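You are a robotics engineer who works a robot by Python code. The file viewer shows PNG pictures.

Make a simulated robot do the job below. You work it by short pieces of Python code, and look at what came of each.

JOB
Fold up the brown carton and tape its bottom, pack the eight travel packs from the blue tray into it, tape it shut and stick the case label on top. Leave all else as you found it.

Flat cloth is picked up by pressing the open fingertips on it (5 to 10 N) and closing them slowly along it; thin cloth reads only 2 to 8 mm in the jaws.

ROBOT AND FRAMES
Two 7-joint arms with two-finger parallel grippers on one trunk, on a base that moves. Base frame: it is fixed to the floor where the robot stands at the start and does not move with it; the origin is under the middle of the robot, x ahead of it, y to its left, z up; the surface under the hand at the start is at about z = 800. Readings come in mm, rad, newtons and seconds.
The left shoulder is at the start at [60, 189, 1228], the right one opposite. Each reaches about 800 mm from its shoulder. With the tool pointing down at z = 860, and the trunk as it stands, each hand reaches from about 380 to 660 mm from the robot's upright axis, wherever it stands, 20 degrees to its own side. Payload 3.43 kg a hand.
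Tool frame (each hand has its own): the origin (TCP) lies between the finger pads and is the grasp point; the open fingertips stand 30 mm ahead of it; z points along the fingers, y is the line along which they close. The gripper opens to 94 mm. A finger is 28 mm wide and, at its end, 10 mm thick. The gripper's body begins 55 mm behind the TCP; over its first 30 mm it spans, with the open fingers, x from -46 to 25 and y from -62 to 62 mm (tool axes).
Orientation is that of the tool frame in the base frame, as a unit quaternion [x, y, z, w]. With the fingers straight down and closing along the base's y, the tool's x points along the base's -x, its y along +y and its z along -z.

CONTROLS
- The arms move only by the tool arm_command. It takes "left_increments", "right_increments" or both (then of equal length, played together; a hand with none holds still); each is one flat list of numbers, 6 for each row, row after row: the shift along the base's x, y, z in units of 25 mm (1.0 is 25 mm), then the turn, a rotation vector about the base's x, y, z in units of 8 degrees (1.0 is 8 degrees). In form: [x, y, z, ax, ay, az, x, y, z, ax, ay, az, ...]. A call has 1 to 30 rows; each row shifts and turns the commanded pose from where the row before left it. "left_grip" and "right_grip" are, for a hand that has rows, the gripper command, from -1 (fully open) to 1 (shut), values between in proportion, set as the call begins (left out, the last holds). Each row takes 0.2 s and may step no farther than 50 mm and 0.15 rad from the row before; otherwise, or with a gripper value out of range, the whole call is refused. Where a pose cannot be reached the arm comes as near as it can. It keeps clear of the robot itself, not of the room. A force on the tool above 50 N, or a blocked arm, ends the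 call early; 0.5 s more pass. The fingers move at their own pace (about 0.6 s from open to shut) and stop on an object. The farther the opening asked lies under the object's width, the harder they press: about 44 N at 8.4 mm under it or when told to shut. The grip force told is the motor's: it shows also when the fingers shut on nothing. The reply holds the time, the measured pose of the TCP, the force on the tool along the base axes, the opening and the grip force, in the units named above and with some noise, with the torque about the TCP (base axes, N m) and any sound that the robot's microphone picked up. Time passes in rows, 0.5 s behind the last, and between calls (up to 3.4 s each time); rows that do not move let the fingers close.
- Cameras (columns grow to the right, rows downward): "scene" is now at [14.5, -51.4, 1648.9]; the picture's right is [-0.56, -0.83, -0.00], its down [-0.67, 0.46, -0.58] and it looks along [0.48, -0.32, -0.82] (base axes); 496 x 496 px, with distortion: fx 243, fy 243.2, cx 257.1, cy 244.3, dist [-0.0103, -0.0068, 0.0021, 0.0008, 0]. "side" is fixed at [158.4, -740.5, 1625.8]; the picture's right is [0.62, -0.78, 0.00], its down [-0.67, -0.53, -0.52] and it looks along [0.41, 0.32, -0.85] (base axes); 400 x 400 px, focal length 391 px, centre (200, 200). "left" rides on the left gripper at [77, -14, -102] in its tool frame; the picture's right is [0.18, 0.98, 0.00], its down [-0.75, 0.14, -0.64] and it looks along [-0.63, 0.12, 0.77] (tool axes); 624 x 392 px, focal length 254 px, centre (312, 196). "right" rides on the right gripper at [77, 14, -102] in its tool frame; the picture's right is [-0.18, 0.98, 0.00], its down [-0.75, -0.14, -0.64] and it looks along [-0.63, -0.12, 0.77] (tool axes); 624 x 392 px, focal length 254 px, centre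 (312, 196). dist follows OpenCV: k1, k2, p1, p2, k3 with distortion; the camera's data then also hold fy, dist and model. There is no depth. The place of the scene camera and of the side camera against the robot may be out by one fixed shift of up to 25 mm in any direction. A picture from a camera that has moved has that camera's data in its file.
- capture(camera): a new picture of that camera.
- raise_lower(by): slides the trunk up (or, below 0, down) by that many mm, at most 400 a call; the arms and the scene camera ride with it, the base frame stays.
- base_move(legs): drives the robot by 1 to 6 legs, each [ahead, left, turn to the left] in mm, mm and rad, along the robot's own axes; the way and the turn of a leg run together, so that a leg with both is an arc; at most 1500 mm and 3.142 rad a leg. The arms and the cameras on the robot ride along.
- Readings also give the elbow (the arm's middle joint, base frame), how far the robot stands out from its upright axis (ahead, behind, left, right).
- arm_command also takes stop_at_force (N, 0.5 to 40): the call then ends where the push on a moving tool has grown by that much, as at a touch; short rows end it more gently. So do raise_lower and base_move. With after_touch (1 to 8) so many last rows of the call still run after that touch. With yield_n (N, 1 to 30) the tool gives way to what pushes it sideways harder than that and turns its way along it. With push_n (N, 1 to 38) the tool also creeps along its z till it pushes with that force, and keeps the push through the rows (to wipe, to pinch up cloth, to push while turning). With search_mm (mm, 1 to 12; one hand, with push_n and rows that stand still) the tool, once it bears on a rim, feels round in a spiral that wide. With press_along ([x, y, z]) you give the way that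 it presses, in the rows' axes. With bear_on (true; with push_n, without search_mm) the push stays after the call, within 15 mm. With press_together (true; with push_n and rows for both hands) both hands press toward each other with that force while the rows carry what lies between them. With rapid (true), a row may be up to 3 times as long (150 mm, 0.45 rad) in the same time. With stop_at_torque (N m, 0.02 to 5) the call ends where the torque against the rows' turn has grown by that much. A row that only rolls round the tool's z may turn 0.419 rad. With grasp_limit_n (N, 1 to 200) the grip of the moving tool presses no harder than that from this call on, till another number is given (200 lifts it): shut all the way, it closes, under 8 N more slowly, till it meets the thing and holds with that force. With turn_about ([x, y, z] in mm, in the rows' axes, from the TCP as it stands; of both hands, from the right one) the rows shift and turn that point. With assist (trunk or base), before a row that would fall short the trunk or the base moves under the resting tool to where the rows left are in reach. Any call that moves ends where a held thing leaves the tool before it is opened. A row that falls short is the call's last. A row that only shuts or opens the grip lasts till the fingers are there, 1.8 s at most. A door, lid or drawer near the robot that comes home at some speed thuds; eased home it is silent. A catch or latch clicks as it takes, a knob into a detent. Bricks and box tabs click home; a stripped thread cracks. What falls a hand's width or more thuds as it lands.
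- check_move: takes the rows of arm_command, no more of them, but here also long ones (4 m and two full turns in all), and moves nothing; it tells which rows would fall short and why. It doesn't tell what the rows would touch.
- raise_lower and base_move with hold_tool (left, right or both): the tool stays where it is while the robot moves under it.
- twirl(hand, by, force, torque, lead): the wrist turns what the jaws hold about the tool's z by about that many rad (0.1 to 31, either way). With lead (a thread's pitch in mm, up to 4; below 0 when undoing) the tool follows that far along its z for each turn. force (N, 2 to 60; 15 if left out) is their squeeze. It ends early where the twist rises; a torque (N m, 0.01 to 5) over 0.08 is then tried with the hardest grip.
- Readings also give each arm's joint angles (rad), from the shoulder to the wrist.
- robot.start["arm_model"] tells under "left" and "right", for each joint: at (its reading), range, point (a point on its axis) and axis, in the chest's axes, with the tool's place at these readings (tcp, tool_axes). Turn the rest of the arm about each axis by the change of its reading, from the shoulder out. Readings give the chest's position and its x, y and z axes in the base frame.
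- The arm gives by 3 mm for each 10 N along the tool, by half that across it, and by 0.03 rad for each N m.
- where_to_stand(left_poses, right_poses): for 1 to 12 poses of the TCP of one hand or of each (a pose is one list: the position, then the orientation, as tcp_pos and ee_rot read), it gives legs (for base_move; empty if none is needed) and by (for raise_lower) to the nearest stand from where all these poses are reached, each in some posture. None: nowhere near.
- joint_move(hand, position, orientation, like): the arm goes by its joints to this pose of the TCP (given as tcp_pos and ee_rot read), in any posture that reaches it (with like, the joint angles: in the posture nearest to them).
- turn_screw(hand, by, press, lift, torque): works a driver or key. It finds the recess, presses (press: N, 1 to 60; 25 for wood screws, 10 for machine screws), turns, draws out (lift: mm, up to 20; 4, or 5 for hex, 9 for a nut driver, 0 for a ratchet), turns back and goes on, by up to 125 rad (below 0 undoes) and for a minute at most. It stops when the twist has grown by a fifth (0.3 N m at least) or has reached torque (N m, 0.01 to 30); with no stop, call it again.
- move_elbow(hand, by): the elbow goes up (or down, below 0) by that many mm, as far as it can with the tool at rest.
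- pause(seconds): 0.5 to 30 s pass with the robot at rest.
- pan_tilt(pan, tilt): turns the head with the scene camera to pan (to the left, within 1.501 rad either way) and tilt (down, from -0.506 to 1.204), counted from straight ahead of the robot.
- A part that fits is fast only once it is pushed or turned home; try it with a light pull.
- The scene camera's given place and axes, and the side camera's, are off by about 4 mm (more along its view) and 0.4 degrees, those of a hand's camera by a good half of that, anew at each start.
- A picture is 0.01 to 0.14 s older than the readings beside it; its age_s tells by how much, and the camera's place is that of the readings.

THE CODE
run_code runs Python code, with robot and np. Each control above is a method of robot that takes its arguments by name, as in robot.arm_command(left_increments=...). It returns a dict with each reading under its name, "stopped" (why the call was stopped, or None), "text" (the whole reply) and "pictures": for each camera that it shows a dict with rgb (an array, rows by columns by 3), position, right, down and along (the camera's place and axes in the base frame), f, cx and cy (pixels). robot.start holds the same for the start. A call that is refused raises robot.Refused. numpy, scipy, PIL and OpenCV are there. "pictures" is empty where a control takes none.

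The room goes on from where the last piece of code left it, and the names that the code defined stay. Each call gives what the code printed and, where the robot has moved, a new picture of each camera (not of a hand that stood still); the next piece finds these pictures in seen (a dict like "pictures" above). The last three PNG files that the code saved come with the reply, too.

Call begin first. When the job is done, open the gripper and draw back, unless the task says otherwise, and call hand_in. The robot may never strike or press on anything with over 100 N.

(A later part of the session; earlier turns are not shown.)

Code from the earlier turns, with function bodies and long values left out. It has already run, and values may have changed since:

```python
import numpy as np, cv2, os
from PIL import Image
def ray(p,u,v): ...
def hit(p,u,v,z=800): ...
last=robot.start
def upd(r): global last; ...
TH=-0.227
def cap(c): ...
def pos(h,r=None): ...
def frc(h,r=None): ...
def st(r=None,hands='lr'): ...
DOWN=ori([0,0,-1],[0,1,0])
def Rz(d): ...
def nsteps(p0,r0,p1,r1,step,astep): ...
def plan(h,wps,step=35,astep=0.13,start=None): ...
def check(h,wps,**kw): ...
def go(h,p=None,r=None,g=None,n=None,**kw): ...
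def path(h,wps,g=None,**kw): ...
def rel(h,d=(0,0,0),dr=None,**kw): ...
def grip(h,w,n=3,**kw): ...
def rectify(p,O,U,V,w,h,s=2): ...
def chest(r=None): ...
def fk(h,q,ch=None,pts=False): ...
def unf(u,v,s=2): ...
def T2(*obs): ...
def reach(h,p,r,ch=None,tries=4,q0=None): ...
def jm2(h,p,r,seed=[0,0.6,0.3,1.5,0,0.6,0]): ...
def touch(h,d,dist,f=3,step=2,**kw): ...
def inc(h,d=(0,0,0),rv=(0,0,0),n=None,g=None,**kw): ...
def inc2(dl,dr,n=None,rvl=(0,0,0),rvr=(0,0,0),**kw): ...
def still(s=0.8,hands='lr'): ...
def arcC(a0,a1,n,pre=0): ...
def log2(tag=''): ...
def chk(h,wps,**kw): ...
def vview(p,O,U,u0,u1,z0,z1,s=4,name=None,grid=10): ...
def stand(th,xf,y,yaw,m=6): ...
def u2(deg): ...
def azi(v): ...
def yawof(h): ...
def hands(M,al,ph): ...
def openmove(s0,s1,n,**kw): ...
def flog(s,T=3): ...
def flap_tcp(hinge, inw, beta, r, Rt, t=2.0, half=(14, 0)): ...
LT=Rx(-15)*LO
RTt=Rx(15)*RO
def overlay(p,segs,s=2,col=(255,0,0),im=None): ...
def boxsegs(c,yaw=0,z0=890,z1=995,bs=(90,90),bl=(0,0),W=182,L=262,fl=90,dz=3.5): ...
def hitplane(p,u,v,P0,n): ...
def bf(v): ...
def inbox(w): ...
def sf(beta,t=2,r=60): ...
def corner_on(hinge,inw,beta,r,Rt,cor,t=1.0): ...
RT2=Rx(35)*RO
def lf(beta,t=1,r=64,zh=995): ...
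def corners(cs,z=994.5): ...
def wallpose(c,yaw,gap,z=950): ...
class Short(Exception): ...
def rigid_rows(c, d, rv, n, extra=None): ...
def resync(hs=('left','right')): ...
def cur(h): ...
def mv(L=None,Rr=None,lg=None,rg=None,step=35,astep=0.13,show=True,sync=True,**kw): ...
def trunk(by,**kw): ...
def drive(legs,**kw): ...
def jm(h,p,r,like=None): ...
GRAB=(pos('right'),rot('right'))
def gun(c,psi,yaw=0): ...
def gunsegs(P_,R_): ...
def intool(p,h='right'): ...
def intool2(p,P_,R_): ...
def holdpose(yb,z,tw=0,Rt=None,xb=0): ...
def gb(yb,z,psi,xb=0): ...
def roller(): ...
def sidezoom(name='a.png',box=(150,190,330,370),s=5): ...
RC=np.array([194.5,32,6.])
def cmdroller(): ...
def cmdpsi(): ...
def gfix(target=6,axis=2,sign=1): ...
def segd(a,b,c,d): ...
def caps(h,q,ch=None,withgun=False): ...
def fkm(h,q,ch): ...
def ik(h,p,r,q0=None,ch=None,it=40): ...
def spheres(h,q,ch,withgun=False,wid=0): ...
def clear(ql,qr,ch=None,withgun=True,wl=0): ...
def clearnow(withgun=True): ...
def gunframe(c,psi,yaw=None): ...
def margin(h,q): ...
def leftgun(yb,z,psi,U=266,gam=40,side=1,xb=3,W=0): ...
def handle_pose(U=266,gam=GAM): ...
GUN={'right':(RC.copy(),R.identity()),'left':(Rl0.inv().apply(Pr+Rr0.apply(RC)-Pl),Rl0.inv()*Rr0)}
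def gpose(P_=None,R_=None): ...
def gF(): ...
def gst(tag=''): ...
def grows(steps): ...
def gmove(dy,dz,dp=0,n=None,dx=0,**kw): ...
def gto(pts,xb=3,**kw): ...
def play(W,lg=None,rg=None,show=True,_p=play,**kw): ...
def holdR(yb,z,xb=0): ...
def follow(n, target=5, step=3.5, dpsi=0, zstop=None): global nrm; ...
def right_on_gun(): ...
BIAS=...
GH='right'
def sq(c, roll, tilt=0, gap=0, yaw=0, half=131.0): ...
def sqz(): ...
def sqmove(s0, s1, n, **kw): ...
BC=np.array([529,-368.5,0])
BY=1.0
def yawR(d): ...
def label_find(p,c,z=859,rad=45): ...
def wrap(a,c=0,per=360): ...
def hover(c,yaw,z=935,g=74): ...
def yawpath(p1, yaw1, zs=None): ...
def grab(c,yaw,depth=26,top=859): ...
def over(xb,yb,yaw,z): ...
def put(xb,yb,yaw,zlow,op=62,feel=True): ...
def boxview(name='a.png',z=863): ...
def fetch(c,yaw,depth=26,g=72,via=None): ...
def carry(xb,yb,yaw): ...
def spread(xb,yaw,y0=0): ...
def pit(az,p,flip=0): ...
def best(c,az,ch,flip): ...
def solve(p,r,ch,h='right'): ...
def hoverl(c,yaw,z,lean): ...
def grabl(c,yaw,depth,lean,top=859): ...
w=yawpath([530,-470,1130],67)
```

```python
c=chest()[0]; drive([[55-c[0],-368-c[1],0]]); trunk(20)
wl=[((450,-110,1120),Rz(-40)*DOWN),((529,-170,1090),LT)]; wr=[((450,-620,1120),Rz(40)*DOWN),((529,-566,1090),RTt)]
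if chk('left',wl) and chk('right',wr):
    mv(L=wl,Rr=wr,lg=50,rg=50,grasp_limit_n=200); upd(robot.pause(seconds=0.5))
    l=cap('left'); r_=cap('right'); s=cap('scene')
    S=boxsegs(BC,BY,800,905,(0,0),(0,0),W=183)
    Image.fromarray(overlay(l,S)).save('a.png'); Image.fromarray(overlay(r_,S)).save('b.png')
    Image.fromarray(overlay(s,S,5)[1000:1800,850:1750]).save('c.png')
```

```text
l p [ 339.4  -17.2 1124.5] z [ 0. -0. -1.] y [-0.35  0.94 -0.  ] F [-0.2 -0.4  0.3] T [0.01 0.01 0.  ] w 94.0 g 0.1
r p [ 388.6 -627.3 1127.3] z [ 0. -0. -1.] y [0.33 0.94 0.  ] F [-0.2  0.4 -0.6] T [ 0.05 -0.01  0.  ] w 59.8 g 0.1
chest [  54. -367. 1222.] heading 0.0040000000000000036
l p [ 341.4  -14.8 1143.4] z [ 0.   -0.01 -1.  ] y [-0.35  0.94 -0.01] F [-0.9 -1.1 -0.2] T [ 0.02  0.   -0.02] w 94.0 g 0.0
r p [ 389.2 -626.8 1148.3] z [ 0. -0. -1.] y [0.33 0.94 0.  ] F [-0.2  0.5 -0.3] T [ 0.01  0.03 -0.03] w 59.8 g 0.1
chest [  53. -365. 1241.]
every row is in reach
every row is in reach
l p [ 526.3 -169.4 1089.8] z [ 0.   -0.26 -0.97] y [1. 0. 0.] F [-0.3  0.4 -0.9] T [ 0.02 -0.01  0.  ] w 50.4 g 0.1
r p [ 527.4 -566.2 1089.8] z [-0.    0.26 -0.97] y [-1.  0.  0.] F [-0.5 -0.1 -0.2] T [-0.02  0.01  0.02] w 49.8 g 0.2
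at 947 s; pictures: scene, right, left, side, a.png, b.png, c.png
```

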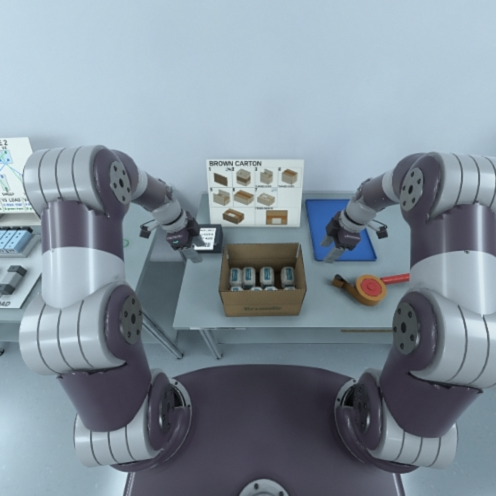

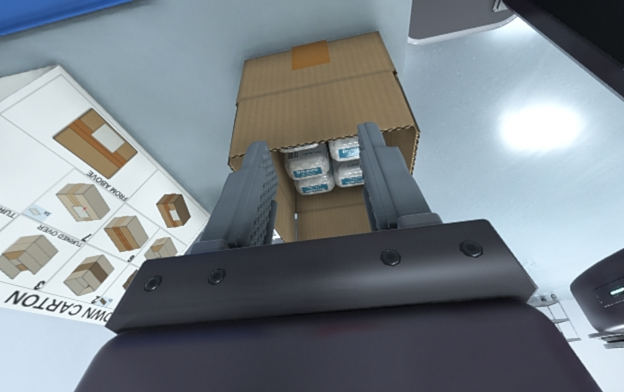

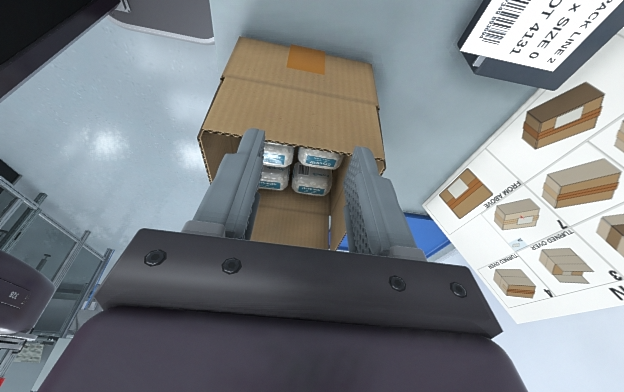

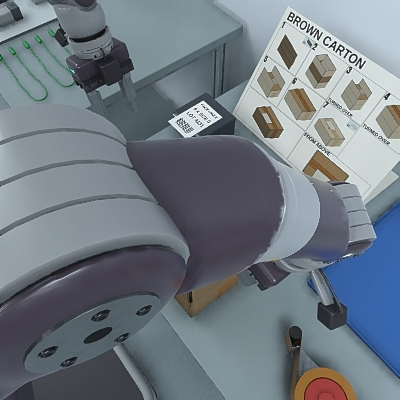

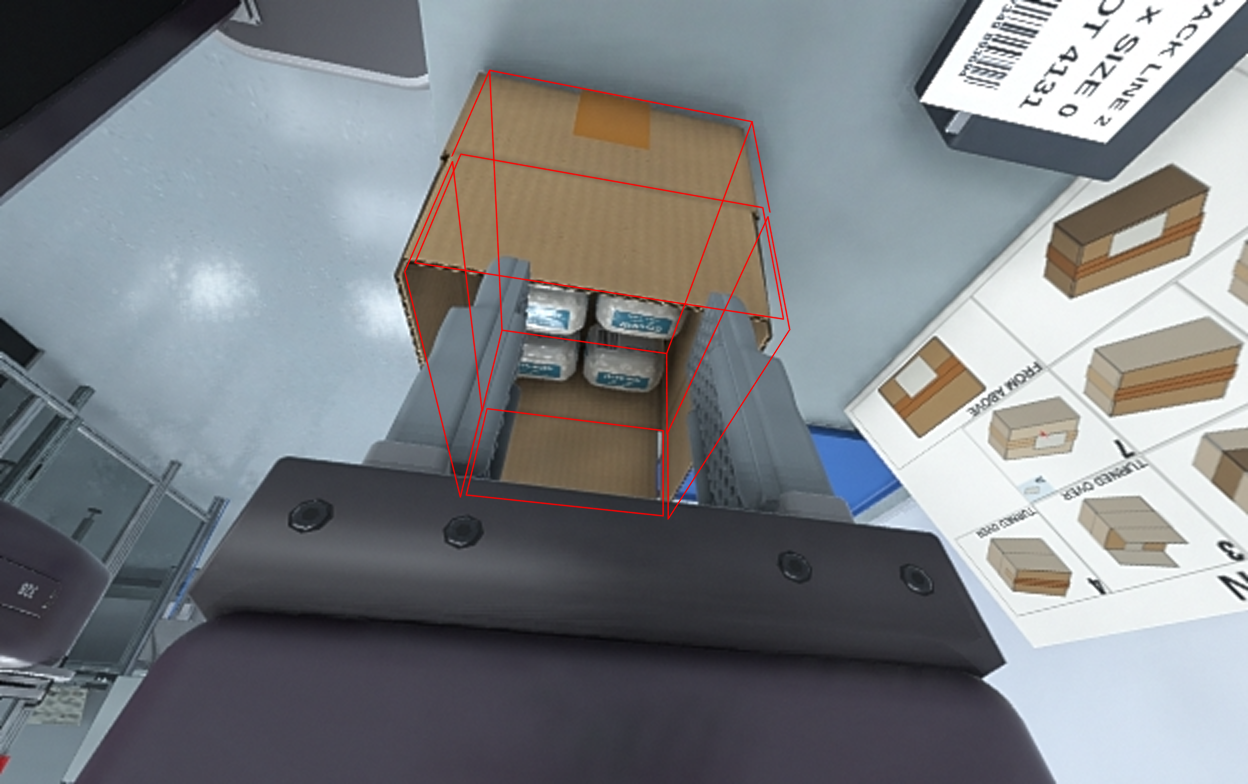

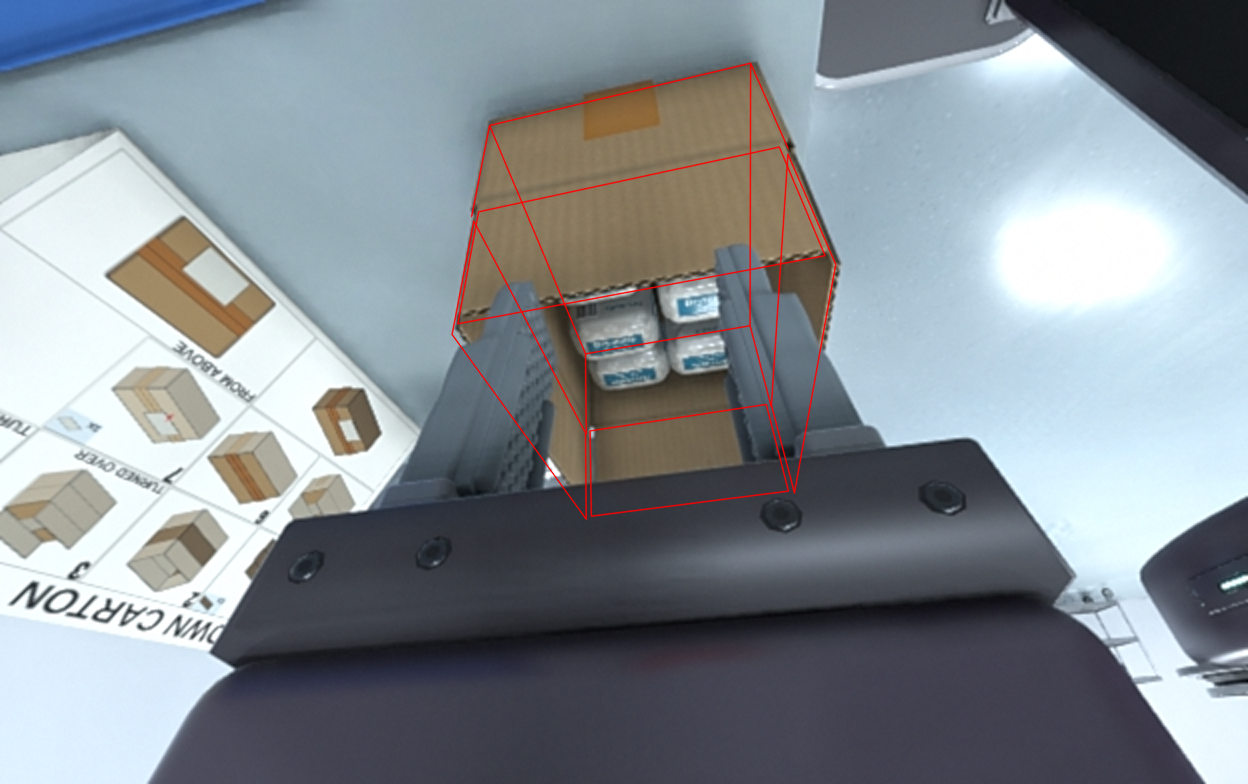

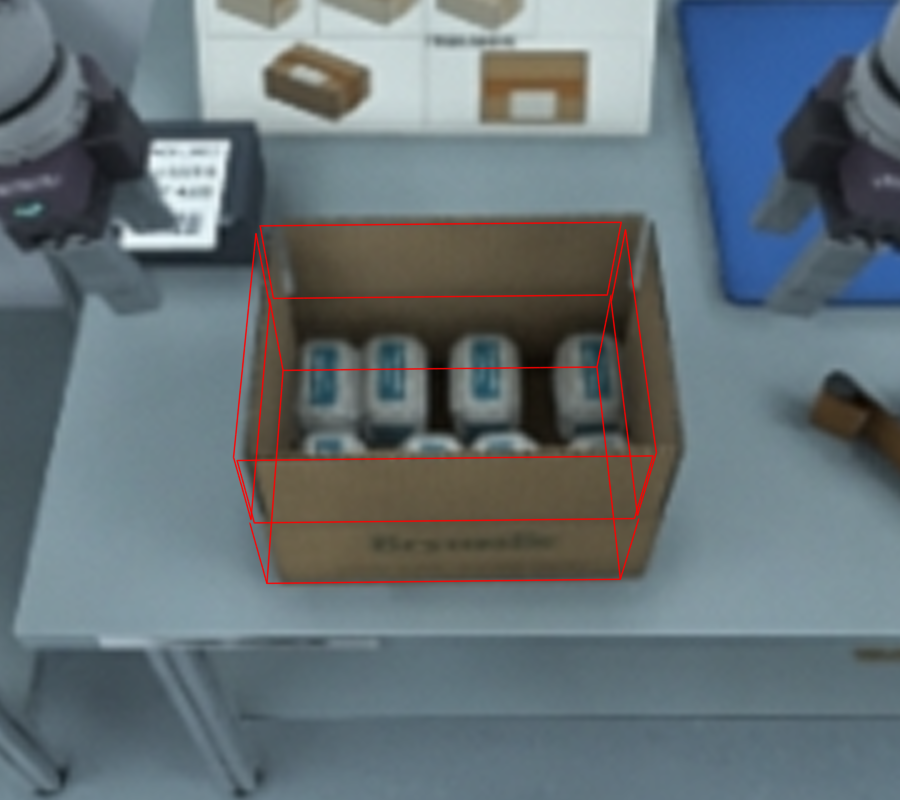

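```python
a=vview(l,bf([0,131,0]),u2(BY),-110,110,790,1010,4)
b=vview(r_,bf([0,-131,0]),u2(BY),-110,110,790,1010,4)
Image.fromarray(np.hstack([a,b])).save('a.png')
# corners at table level and flap tops
print('L bottom',hit(l,479/2,72/2,801).round(1),hit(l,744/2,128/2,801).round(1))
print('R bottom',hit(r_,756/2,62/2,801).round(1),hit(r_,491/2,122/2,801).round(1))
```

```text
L bottom [ 428.7 -241.4  801. ] [ 614.5 -241.1  801. ]
R bottom [ 436.2 -501.1  801. ] [ 620.3 -500.   801. ]
at 947 s; pictures: a.png
```

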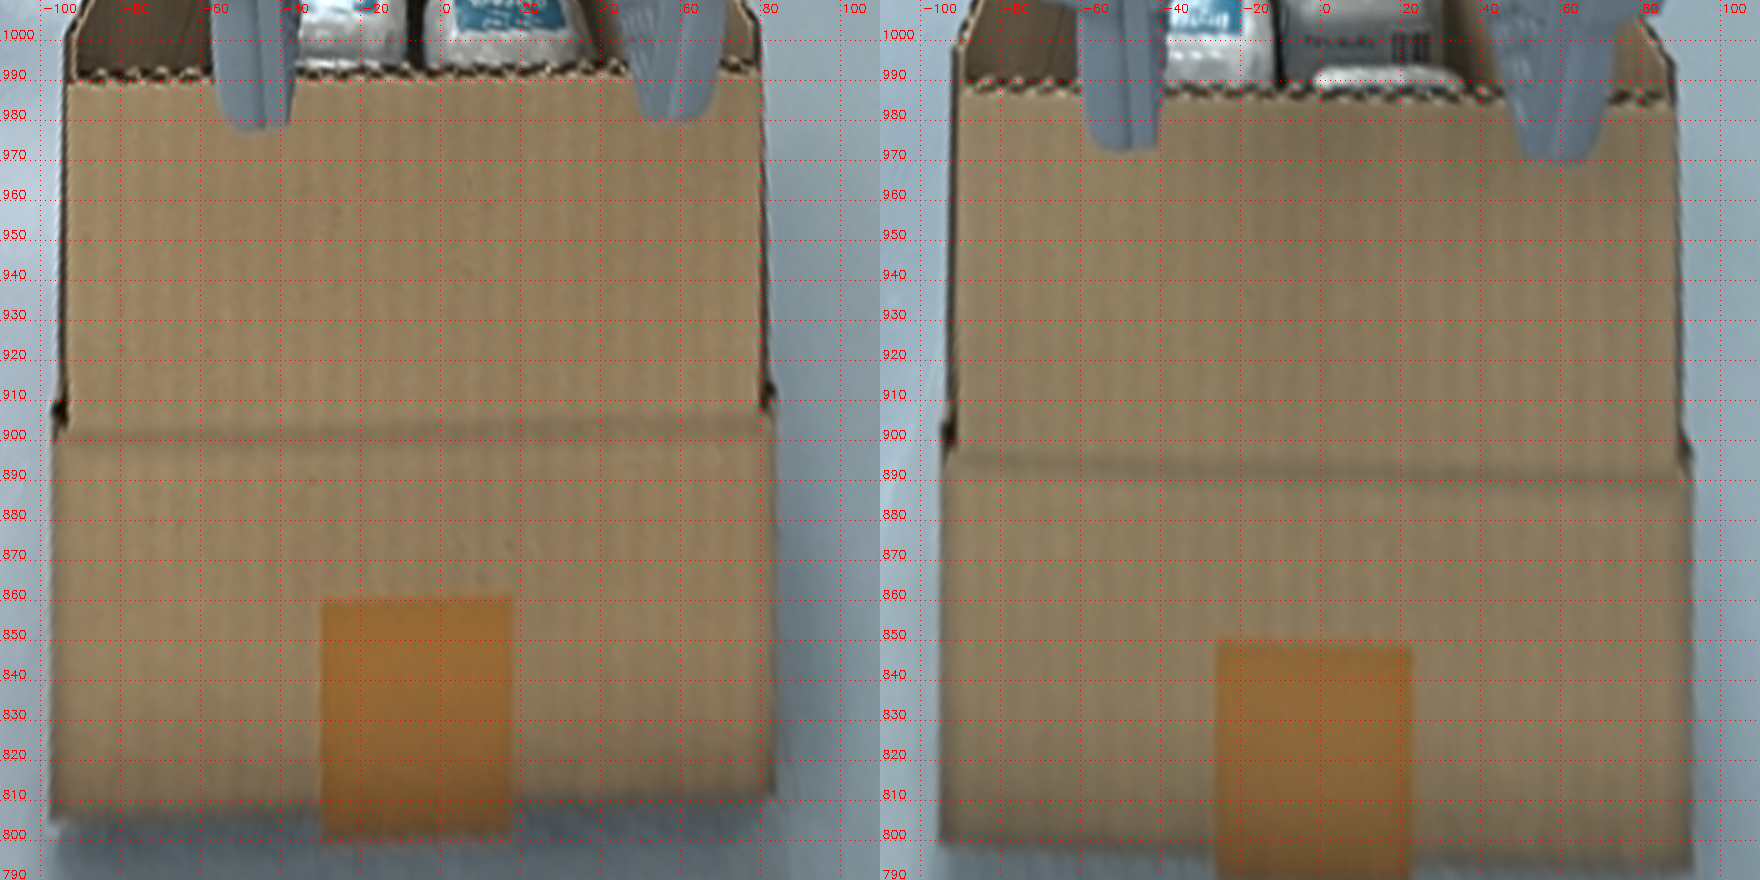

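```python
BC=np.array([526,-369.5,0.]); BY=1.4; ZS=900; ZL=903.5
def sf(beta,t=2,r=60): return inbox((flap_tcp([0,130,ZS],[0,-1,0],beta,r,LT,t),LT)),inbox((flap_tcp([0,-130,ZS],[0,1,0],beta,r,RTt,t),RTt))
a=sf(0,18); up=lambda w,dz:(w[0]+[0,0,dz],w[1])
seq=[sf(0,3)]+[sf(b) for b in range(5,96,5)]
print(a[0][0].round(),a[1][0].round(),seq[-1][0][0].round(),seq[-1][1][0].round(),sf(114)[0][0].round())
if chk('left',[up(a[0],60),a[0]]+[s_[0] for s_ in seq[::3]]+[sf(114)[0]]) and chk('right',[up(a[1],60),a[1]]+[s_[1] for s_ in seq[::3]]+[sf(114)[1]]):
    mv(L=[up(a[0],60),a[0]],Rr=[up(a[1],60),a[1]],step=20)
    r=mv(L=[s_[0] for s_ in seq[:10]],Rr=[s_[1] for s_ in seq[:10]],step=6,stop_at_force=12)
    if not r['stopped']: r=mv(L=[s_[0] for s_ in seq[10:]],Rr=[s_[1] for s_ in seq[10:]],step=6,stop_at_force=10)
    print(clearnow(False))
```

```text
[ 522. -200.  999.] [ 530. -539.  999.] [ 524. -291.  931.] [ 528. -448.  931.] [ 524. -288.  916.]
every row is in reach
every row is in reach
l p [ 523.3 -201.6  998.8] z [ 0.   -0.26 -0.97] y [ 1.    0.02 -0.  ] F [0.3 0.7 0.1] T [ 0.   -0.01  0.06] w 50.4 g 0.1
r p [ 529.9 -537.   999.6] z [-0.01  0.26 -0.97] y [-1.   -0.03  0.  ] F [-0.4 -0.1  1. ] T [0.03 0.01 0.03] w 49.8 g 0.1
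l p [ 522.  -268.1  980.6] z [ 0.01 -0.25 -0.97] y [1.   0.02 0.  ] F [0.8 3.9 1.3] T [ 0.08  0.01 -0.08] w 50.1 g 0.1
r p [ 528.3 -471.9  980.4] z [-0.    0.26 -0.97] y [-1.   -0.02 -0.  ] F [ 0.9 -2.7  1.8] T [-0.05 -0.05 -0.11] w 49.9 g 0.3
l p [ 522.3 -290.5  932.9] z [ 0.01 -0.26 -0.97] y [1.   0.02 0.  ] F [-2.8 -1.6  5.3] T [-0.05  0.04  0.02] w 50.5 g 0.1
r p [ 527.9 -448.8  932.7] z [-0.    0.26 -0.96] y [-1.   -0.02 -0.  ] F [1.5 2.2 4. ] T [ 0.02  0.03 -0.02] w 49.8 g 0.0
(99, 'body', 'body')
at 957 s; pictures: scene, right, left, side
```

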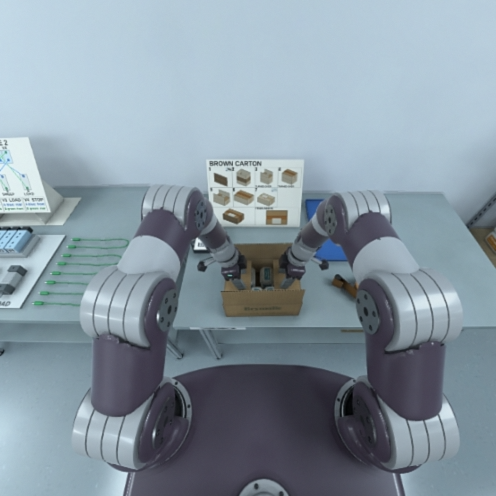

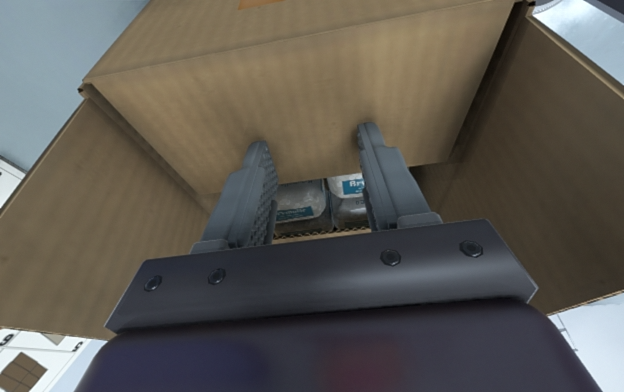

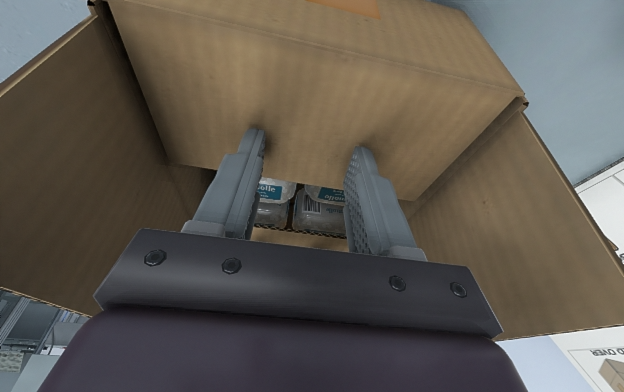

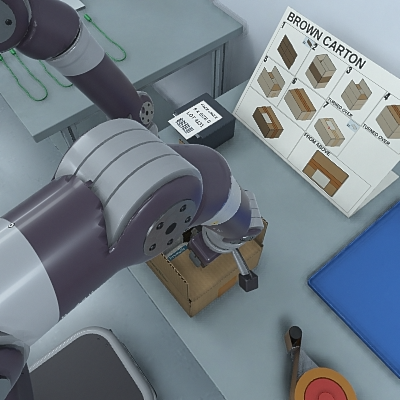

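```python
for b in (100,105,109,112,114,116,118,120):
    a=sf(b); r=mv(L=[a[0],a[0]],Rr=[a[1],a[1]],step=4,show=False)
    print(b,pos('left').round(1),frc('left').round(1),pos('right').round(1),frc('right').round(1))
    if max(frc('left')[2],frc('right')[2])>8.5: break
bmax=b
```

```text
100 [ 524.1 -290.4  929. ] [-0.6 -2.5  4. ] [ 527.6 -448.2  927.2] [-0.2  2.4  4.7]
105 [ 522.3 -289.4  924.8] [-0.3 -1.5  3.7] [ 526.7 -448.5  924.3] [0.8 2.1 4. ]
109 [ 522.3 -289.9  922.6] [-0.6 -2.7  4.3] [ 526.3 -449.7  921.5] [-0.8  0.7  3.5]
112 [ 523.5 -289.5  919.3] [-0.5 -2.6  3.4] [ 525.8 -449.9  919.6] [0.7 1.2 2.7]
114 [ 523.7 -288.1  917.7] [-0.5 -2.8  3. ] [ 528.3 -451.   917.2] [-0.4  3.3  3.3]
116 [ 522.5 -287.7  916.9] [ 0.4 -3.6  6.5] [ 528.6 -450.9  916.7] [-0.1  4.4  3.2]
118 [ 522.5 -287.7  916.9] [ 2.  -4.5  7.4] [ 528.7 -451.   916.5] [-0.2  4.8  7.9]
120 [ 522.5 -287.6  916.7] [-0.6 -3.6 11.8] [ 528.7 -451.1  916.4] [-1.   5.1  9.5]
at 962 s; pictures: scene, right, left, side
```

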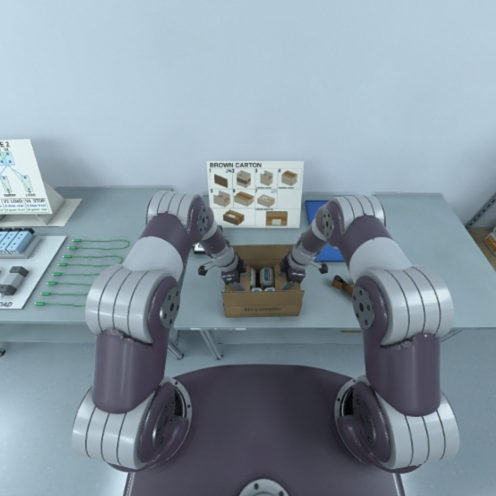

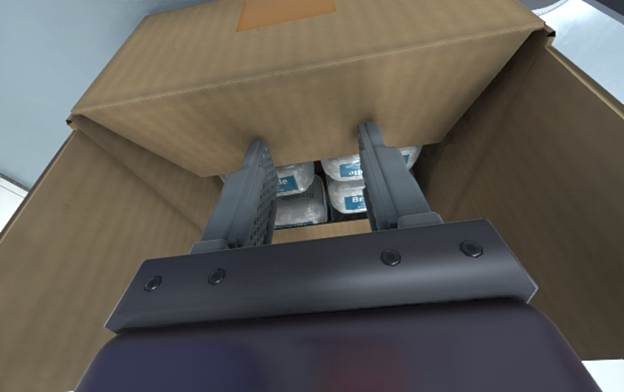

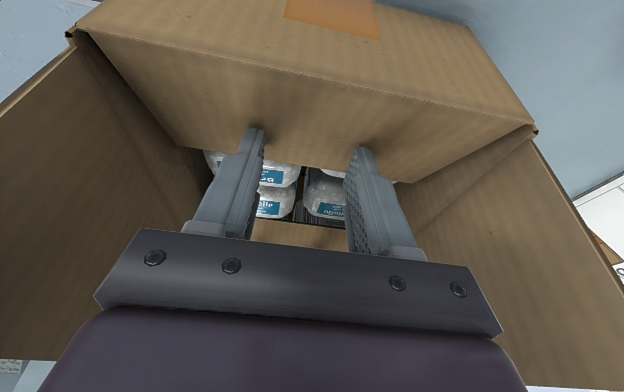

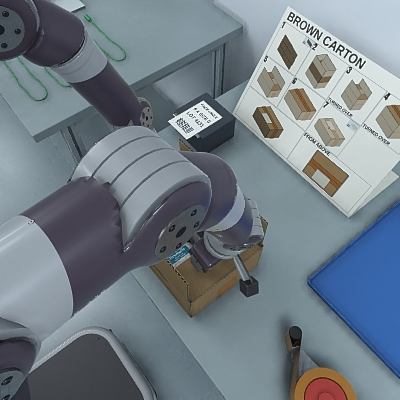

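```python
a=sf(116); mv(L=[a[0]],Rr=[a[1]],show=False); upd(robot.pause(seconds=6)); st()
seq=[sf(b) for b in (105,95,85,75,68)]
mv(L=[s_[0] for s_ in seq]+[((526,-190,1050),LT)],Rr=[s_[1] for s_ in seq]+[((526,-549,1050),RTt)],step=15); upd(robot.pause(seconds=0.5))
l=cap('left'); r_=cap('right')
S=boxsegs(BC,BY,800,903.5,(80,80),(0,0),W=183)
Image.fromarray(overlay(l,S)).save('a.png'); Image.fromarray(overlay(r_,S)).save('b.png')
```

```text
l p [ 522.5 -287.8  916.8] z [ 0.01 -0.26 -0.97] y [1.   0.02 0.  ] F [ 0.3 -1.3  7.4] T [ 0.   -0.06 -0.05] w 50.4 g 0.0
r p [ 528.9 -450.9  916.2] z [-0.01  0.26 -0.97] y [-1.   -0.02  0.  ] F [-2.3  2.   5.4] T [ 0.03  0.12 -0.09] w 50.0 g 0.3
l p [ 525.1 -189.6 1050.1] z [ 0.   -0.26 -0.96] y [1.   0.01 0.  ] F [-0.1 -0.5  0.6] T [ 0.01 -0.01  0.  ] w 50.4 g 0.1
r p [ 524.5 -548.6 1048.5] z [ 0.01  0.25 -0.97] y [-1.    0.01 -0.  ] F [0.7 1.2 0.4] T [ 0.    0.   -0.01] w 49.8 g 0.2
at 972 s; pictures: scene, right, left, side, a.png, b.png
```

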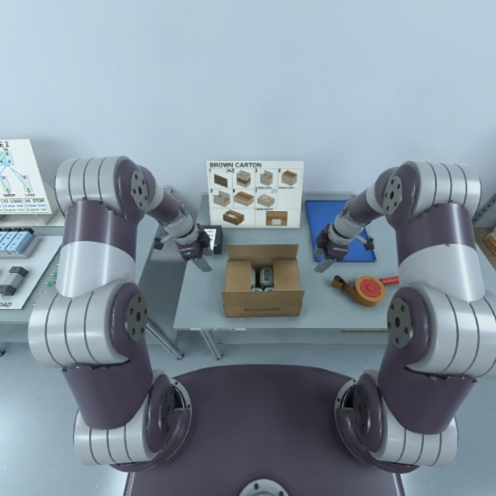

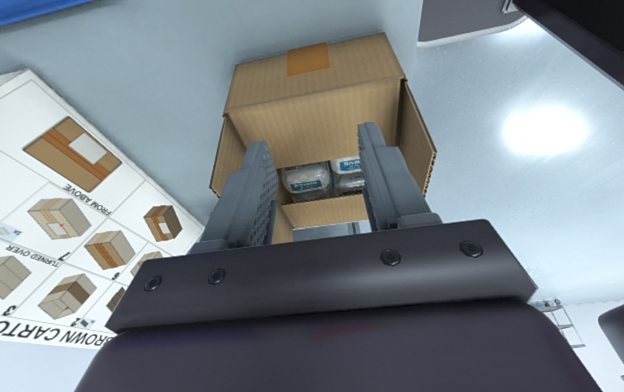

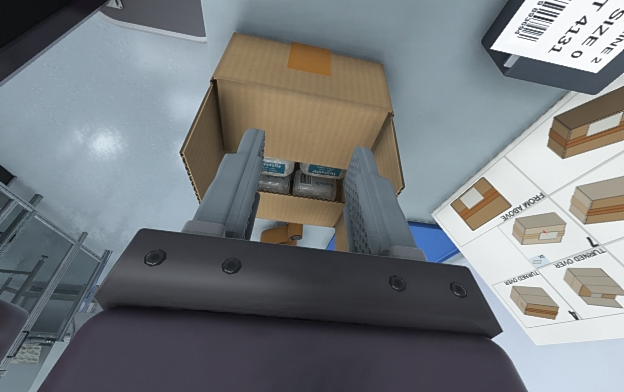

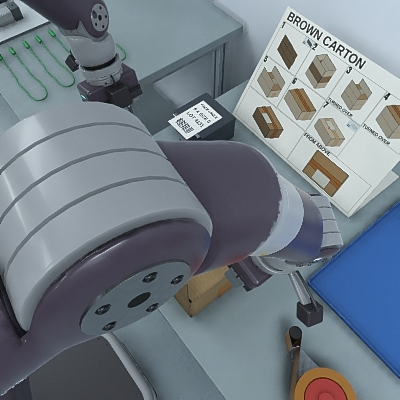

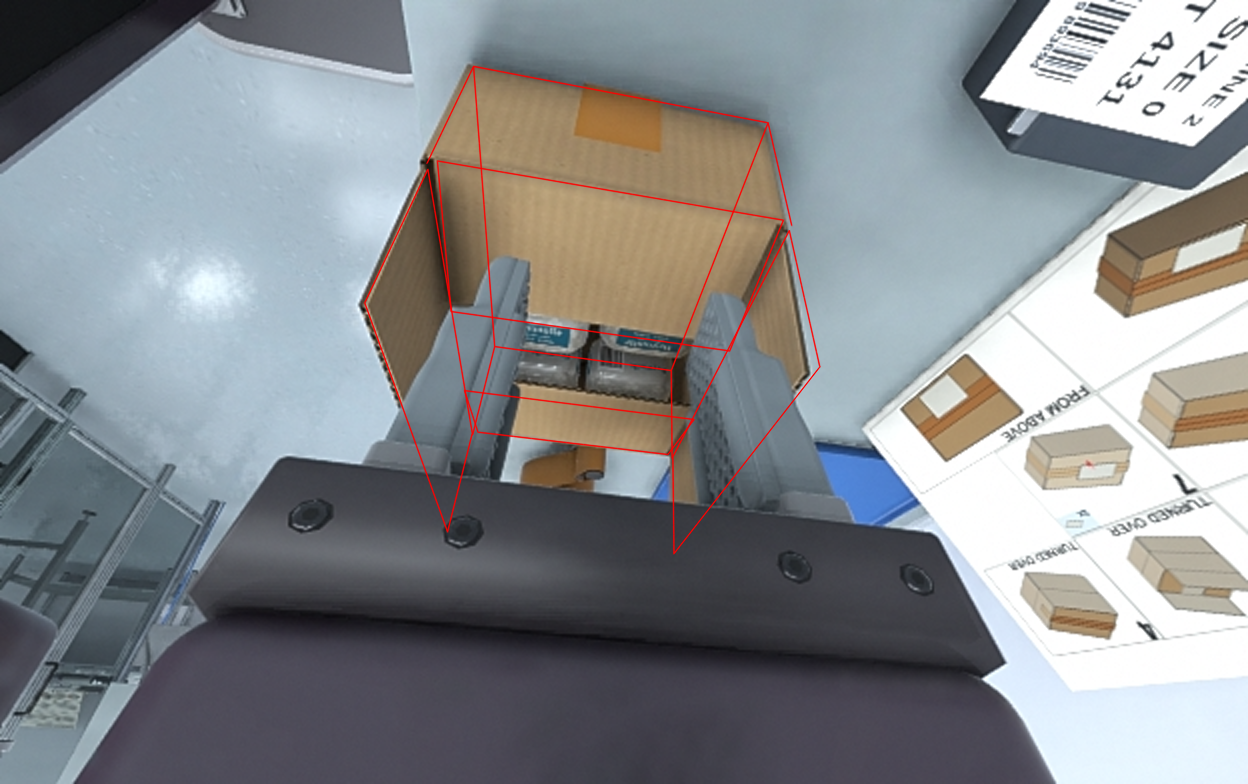

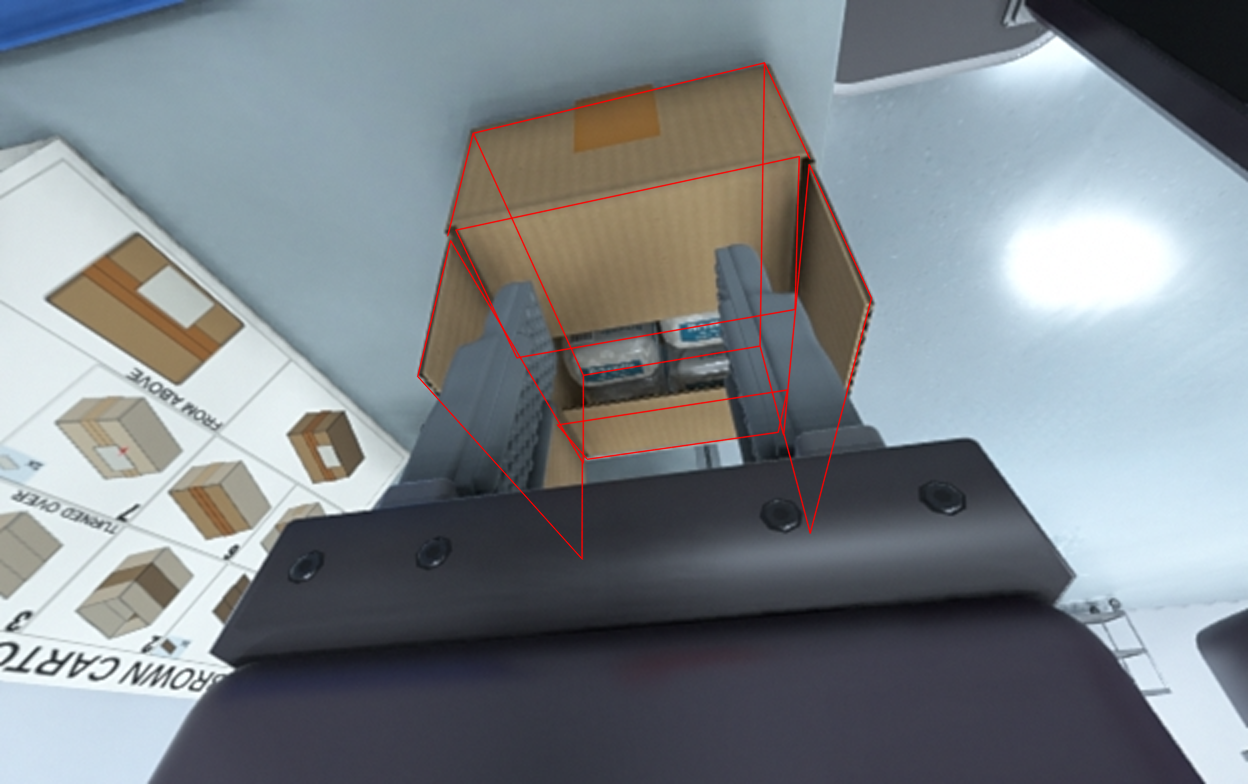

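```python
def ray_at_x(p,u,v):
    o,d=ray(p,u/2,v/2); o=Rz(-BY).apply(o-BC); d=Rz(-BY).apply(d); return o[1:],d[1:]
def isect(a,b):
    A=np.array([a[1],-b[1]]).T; t=np.linalg.solve(A,b[0]-a[0]); return a[0]+a[1]*t[0]
print('left flap tip',isect(ray_at_x(l,600,323),ray_at_x(r_,660,400)))
print('right flap tip',isect(ray_at_x(l,600,394),ray_at_x(r_,640,323)))
print('left hinge',isect(ray_at_x(l,610,190),ray_at_x(r_,660,448)))
print('right hinge',isect(ray_at_x(l,600,446),ray_at_x(r_,630,192)))
a=cv2.resize(l['rgb'][120:250,200:420],None,fx=6,fy=6,interpolation=cv2.INTER_CUBIC); b=cv2.resize(r_['rgb'][120:250,200:420],None,fx=6,fy=6,interpolation=cv2.INTER_CUBIC)
Image.fromarray(np.vstack([a,b])).save('a.png')
```

```text
left flap tip [ 42.15 907.78]
right flap tip [-41.49 904.07]
left hinge [130.81 899.65]
right hinge [-131.03  899.9 ]
at 972 s; pictures: a.png
```

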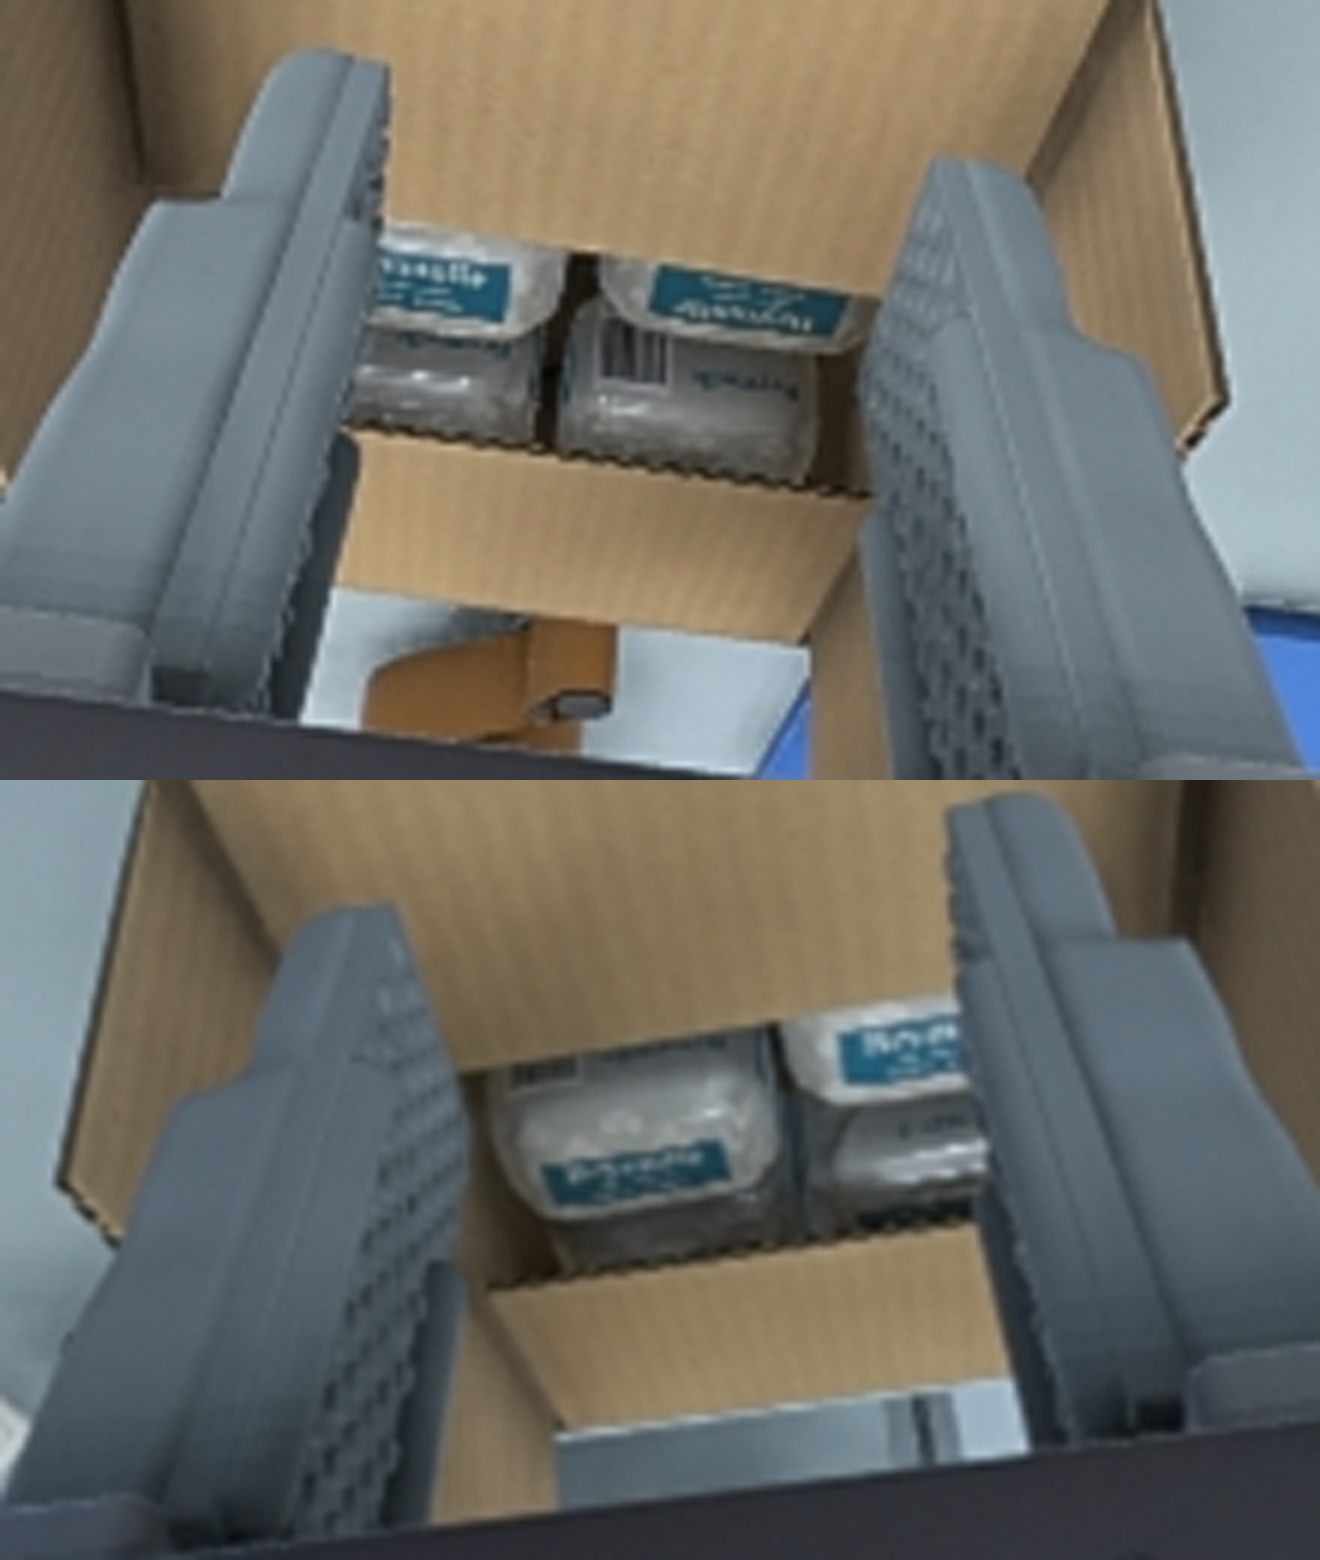

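```python
HL=Rz(BY-180)*DOWN
def nearp(beta,t=1,r=None,yb=-85):
    r=np.interp(beta,[0,20,45,92],[83,78,71,66]) if r is None else r
    return inbox((corner_on([-91,yb,ZL],[1,0,0],beta,r,RT2,[14,-10,30],t),RT2))
wl=[((545,-260,1075),Rz(-130)*DOWN),(bf([45,0,1060]),HL),(bf([45,0,960]),HL)]
wr=[(nearp(0,22)[0]+[0,-30,50],nearp(0)[1]),nearp(0,22)]
ok=chk('left',wl+[(bf([45,0,921]),HL)]) and chk('right',wr+[nearp(b) for b in (0,30,60,92)])
ql,e,a=ik('left',bf([45,0,921]),HL,[-0.4,0.8,0.3,1.4,0,0.5,2.7]); print(ql.round(2),e)
qr=last['right_joint angles']
for b in (0,30,60,92):
    qr,e,a=ik('right',*nearp(b),qr); print(b,qr.round(2),round(e,1),clear(ql,qr,None,False,94))
if ok:
    path('right',wr,g=0,step=25); path('left',wl,g=94,step=25); print(clearnow(False),last['left_joint angles'])
```

```text
every row is in reach
every row is in reach
[-0.33  1.16 -0.02  1.64  0.49  0.29  2.98] 43.70852452827957
0 [ 0.09  0.28  0.88  1.68  1.09  0.7  -2.68] 0.0 (54, 'body', 'f2')
30 [ 0.08  0.44  0.82  1.54  1.05  0.72 -2.61] 0.0 (33, 'body', 'f2')
60 [ 0.07  0.58  0.8   1.41  1.04  0.72 -2.59] 0.0 (31, 'f1', 'f2')
92 [ 0.07  0.71  0.81  1.3   1.08  0.71 -2.63] 0.0 (23, 'f1', 'f2')
r p [ 405.3 -464.1 1021.2] z [-0.02  0.57 -0.82] y [-1.   -0.03  0.  ] F [-0.9 -0.3 -0.4] T [ 0.    0.   -0.02] w 0.2 g 23.9
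l p [ 569.5 -369.4  962.1] z [ 0.  0. -1.] y [ 0.02 -1.   -0.  ] F [-0.2  0.7  0. ] T [-0.01  0.02 -0.03] w 93.8 g 0.1
(79, 'body', 'body') [-0.405, 0.955, 0.316, 1.161, 0.0, 0.71, -2.719]
at 979 s; pictures: scene, right, left, side
```

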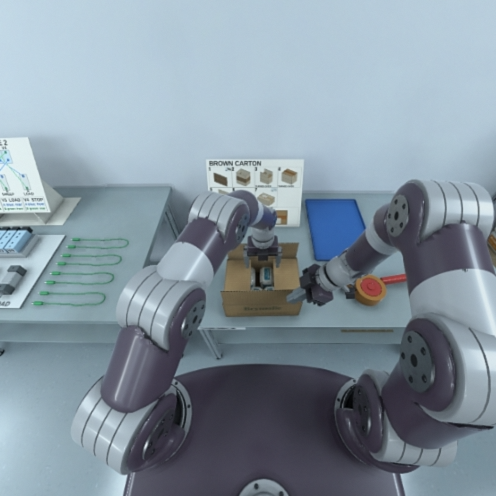

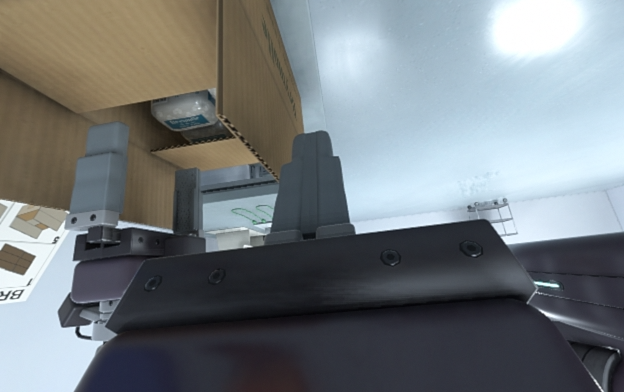

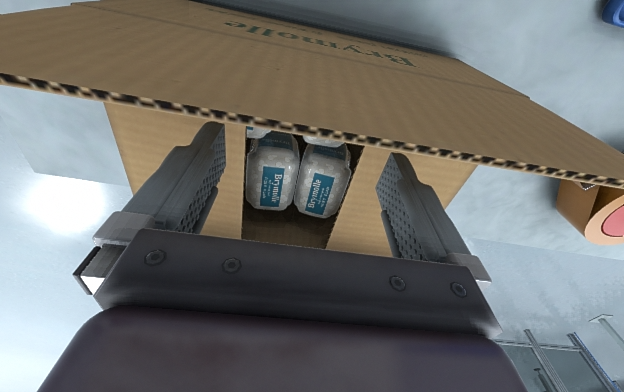

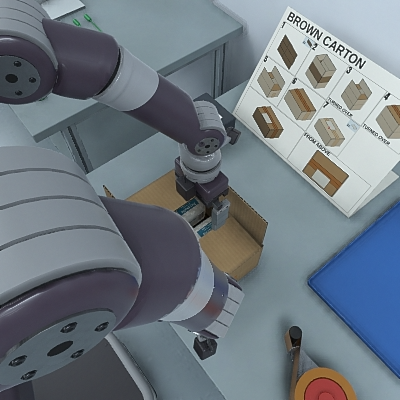

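```python
r=path('left',[(bf([45,0,924]),HL)],step=5,stop_at_force=7)
if r['stopped']: raise Short('holder')
r=path('right',[nearp(0,3)]+[nearp(b) for b in range(0,46,5)],step=5,stop_at_force=14); st(None,'l'); print(clearnow(False))
```

```text
l p [ 570.5 -367.4  924.3] z [ 0.  0. -1.] y [ 0.02 -1.    0.  ] F [-1.5 -0.2  1.2] T [0.02 0.01 0.  ] w 93.8 g 0.6
r p [ 477.2 -462.6  989.4] z [-0.01  0.58 -0.82] y [-1.   -0.03  0.  ] F [0.6 0.9 7.6] T [ 0.06 -0.08 -0.02] w 0.2 g 23.0
l p [ 570.7 -367.2  924.4] z [ 0.  0. -1.] y [ 0.02 -1.   -0.  ] F [-0.9  0.7  0.6] T [-0.01  0.02 -0.01] w 93.8 g 0.1
(32, 'body', 'f2')
at 986 s; pictures: scene, right, left, side
```

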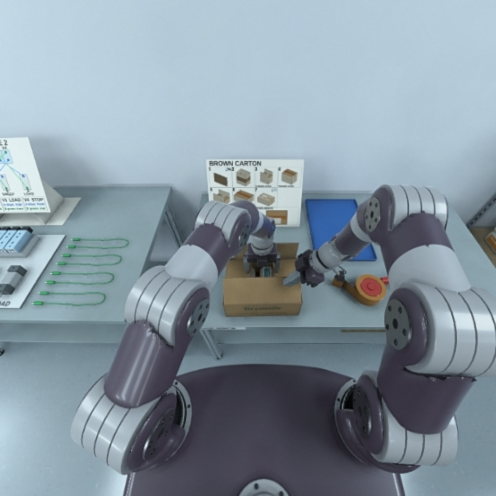

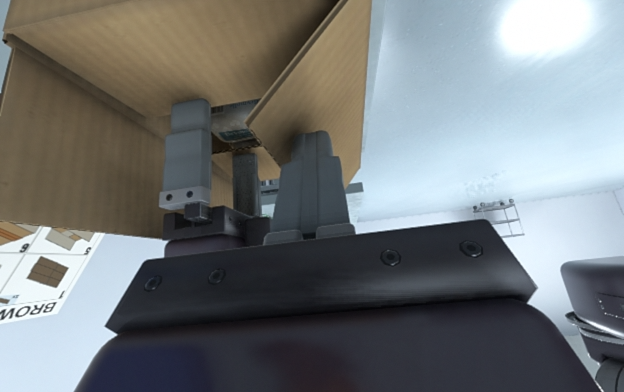

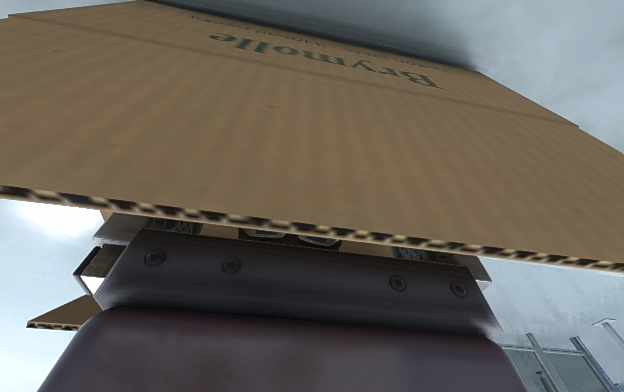

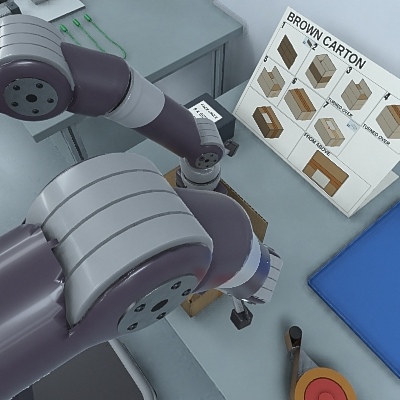

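```python
r=path('right',[nearp(b) for b in range(50,86,5)],step=5,stop_at_force=9); st(None,'l')
if not r['stopped']:
    for b in (88,90,92):
        path('right',[nearp(b),nearp(b)],step=3,show=False); print(b,pos('right').round(1),frc('right').round(1))
        if frc('right')[2]>10: break
    path('left',[(bf([45,0,960]),HL)],step=10,show=False); path('left',[(bf([45,20,1050]),HL)],step=20); st(None,'r')
```

```text
r p [ 496.3 -461.6  945.4] z [-0.01  0.57 -0.82] y [-1.   -0.02 -0.01] F [2.6 0.8 4.3] T [ 0.04 -0.09 -0.01] w 0.2 g 23.7
l p [ 570.8 -367.3  924.4] z [-0.  0. -1.] y [ 0.02 -1.   -0.  ] F [-1.4 -0.3  1.5] T [0.   0.04 0.05] w 93.8 g 0.0
88 [ 497.4 -462.4  943.1] [2.7 0.3 6.3]
90 [ 497.3 -462.3  938.5] [3.  0.4 4.8]
92 [ 497.  -461.3  937.4] [2.4 0.  4.5]
l p [ 568.7 -343.8 1049.4] z [ 0.  0. -1.] y [ 0.02 -1.   -0.  ] F [-0.4  0.7 -0.7] T [-0.   -0.03  0.  ] w 93.8 g 0.1
r p [ 497.  -461.3  937.3] z [-0.01  0.57 -0.82] y [-1.   -0.02 -0.  ] F [ 1.9 -1.2  5.8] T [ 0.04 -0.07 -0.02] w 0.2 g 23.3
at 994 s; pictures: scene, right, left, side
```

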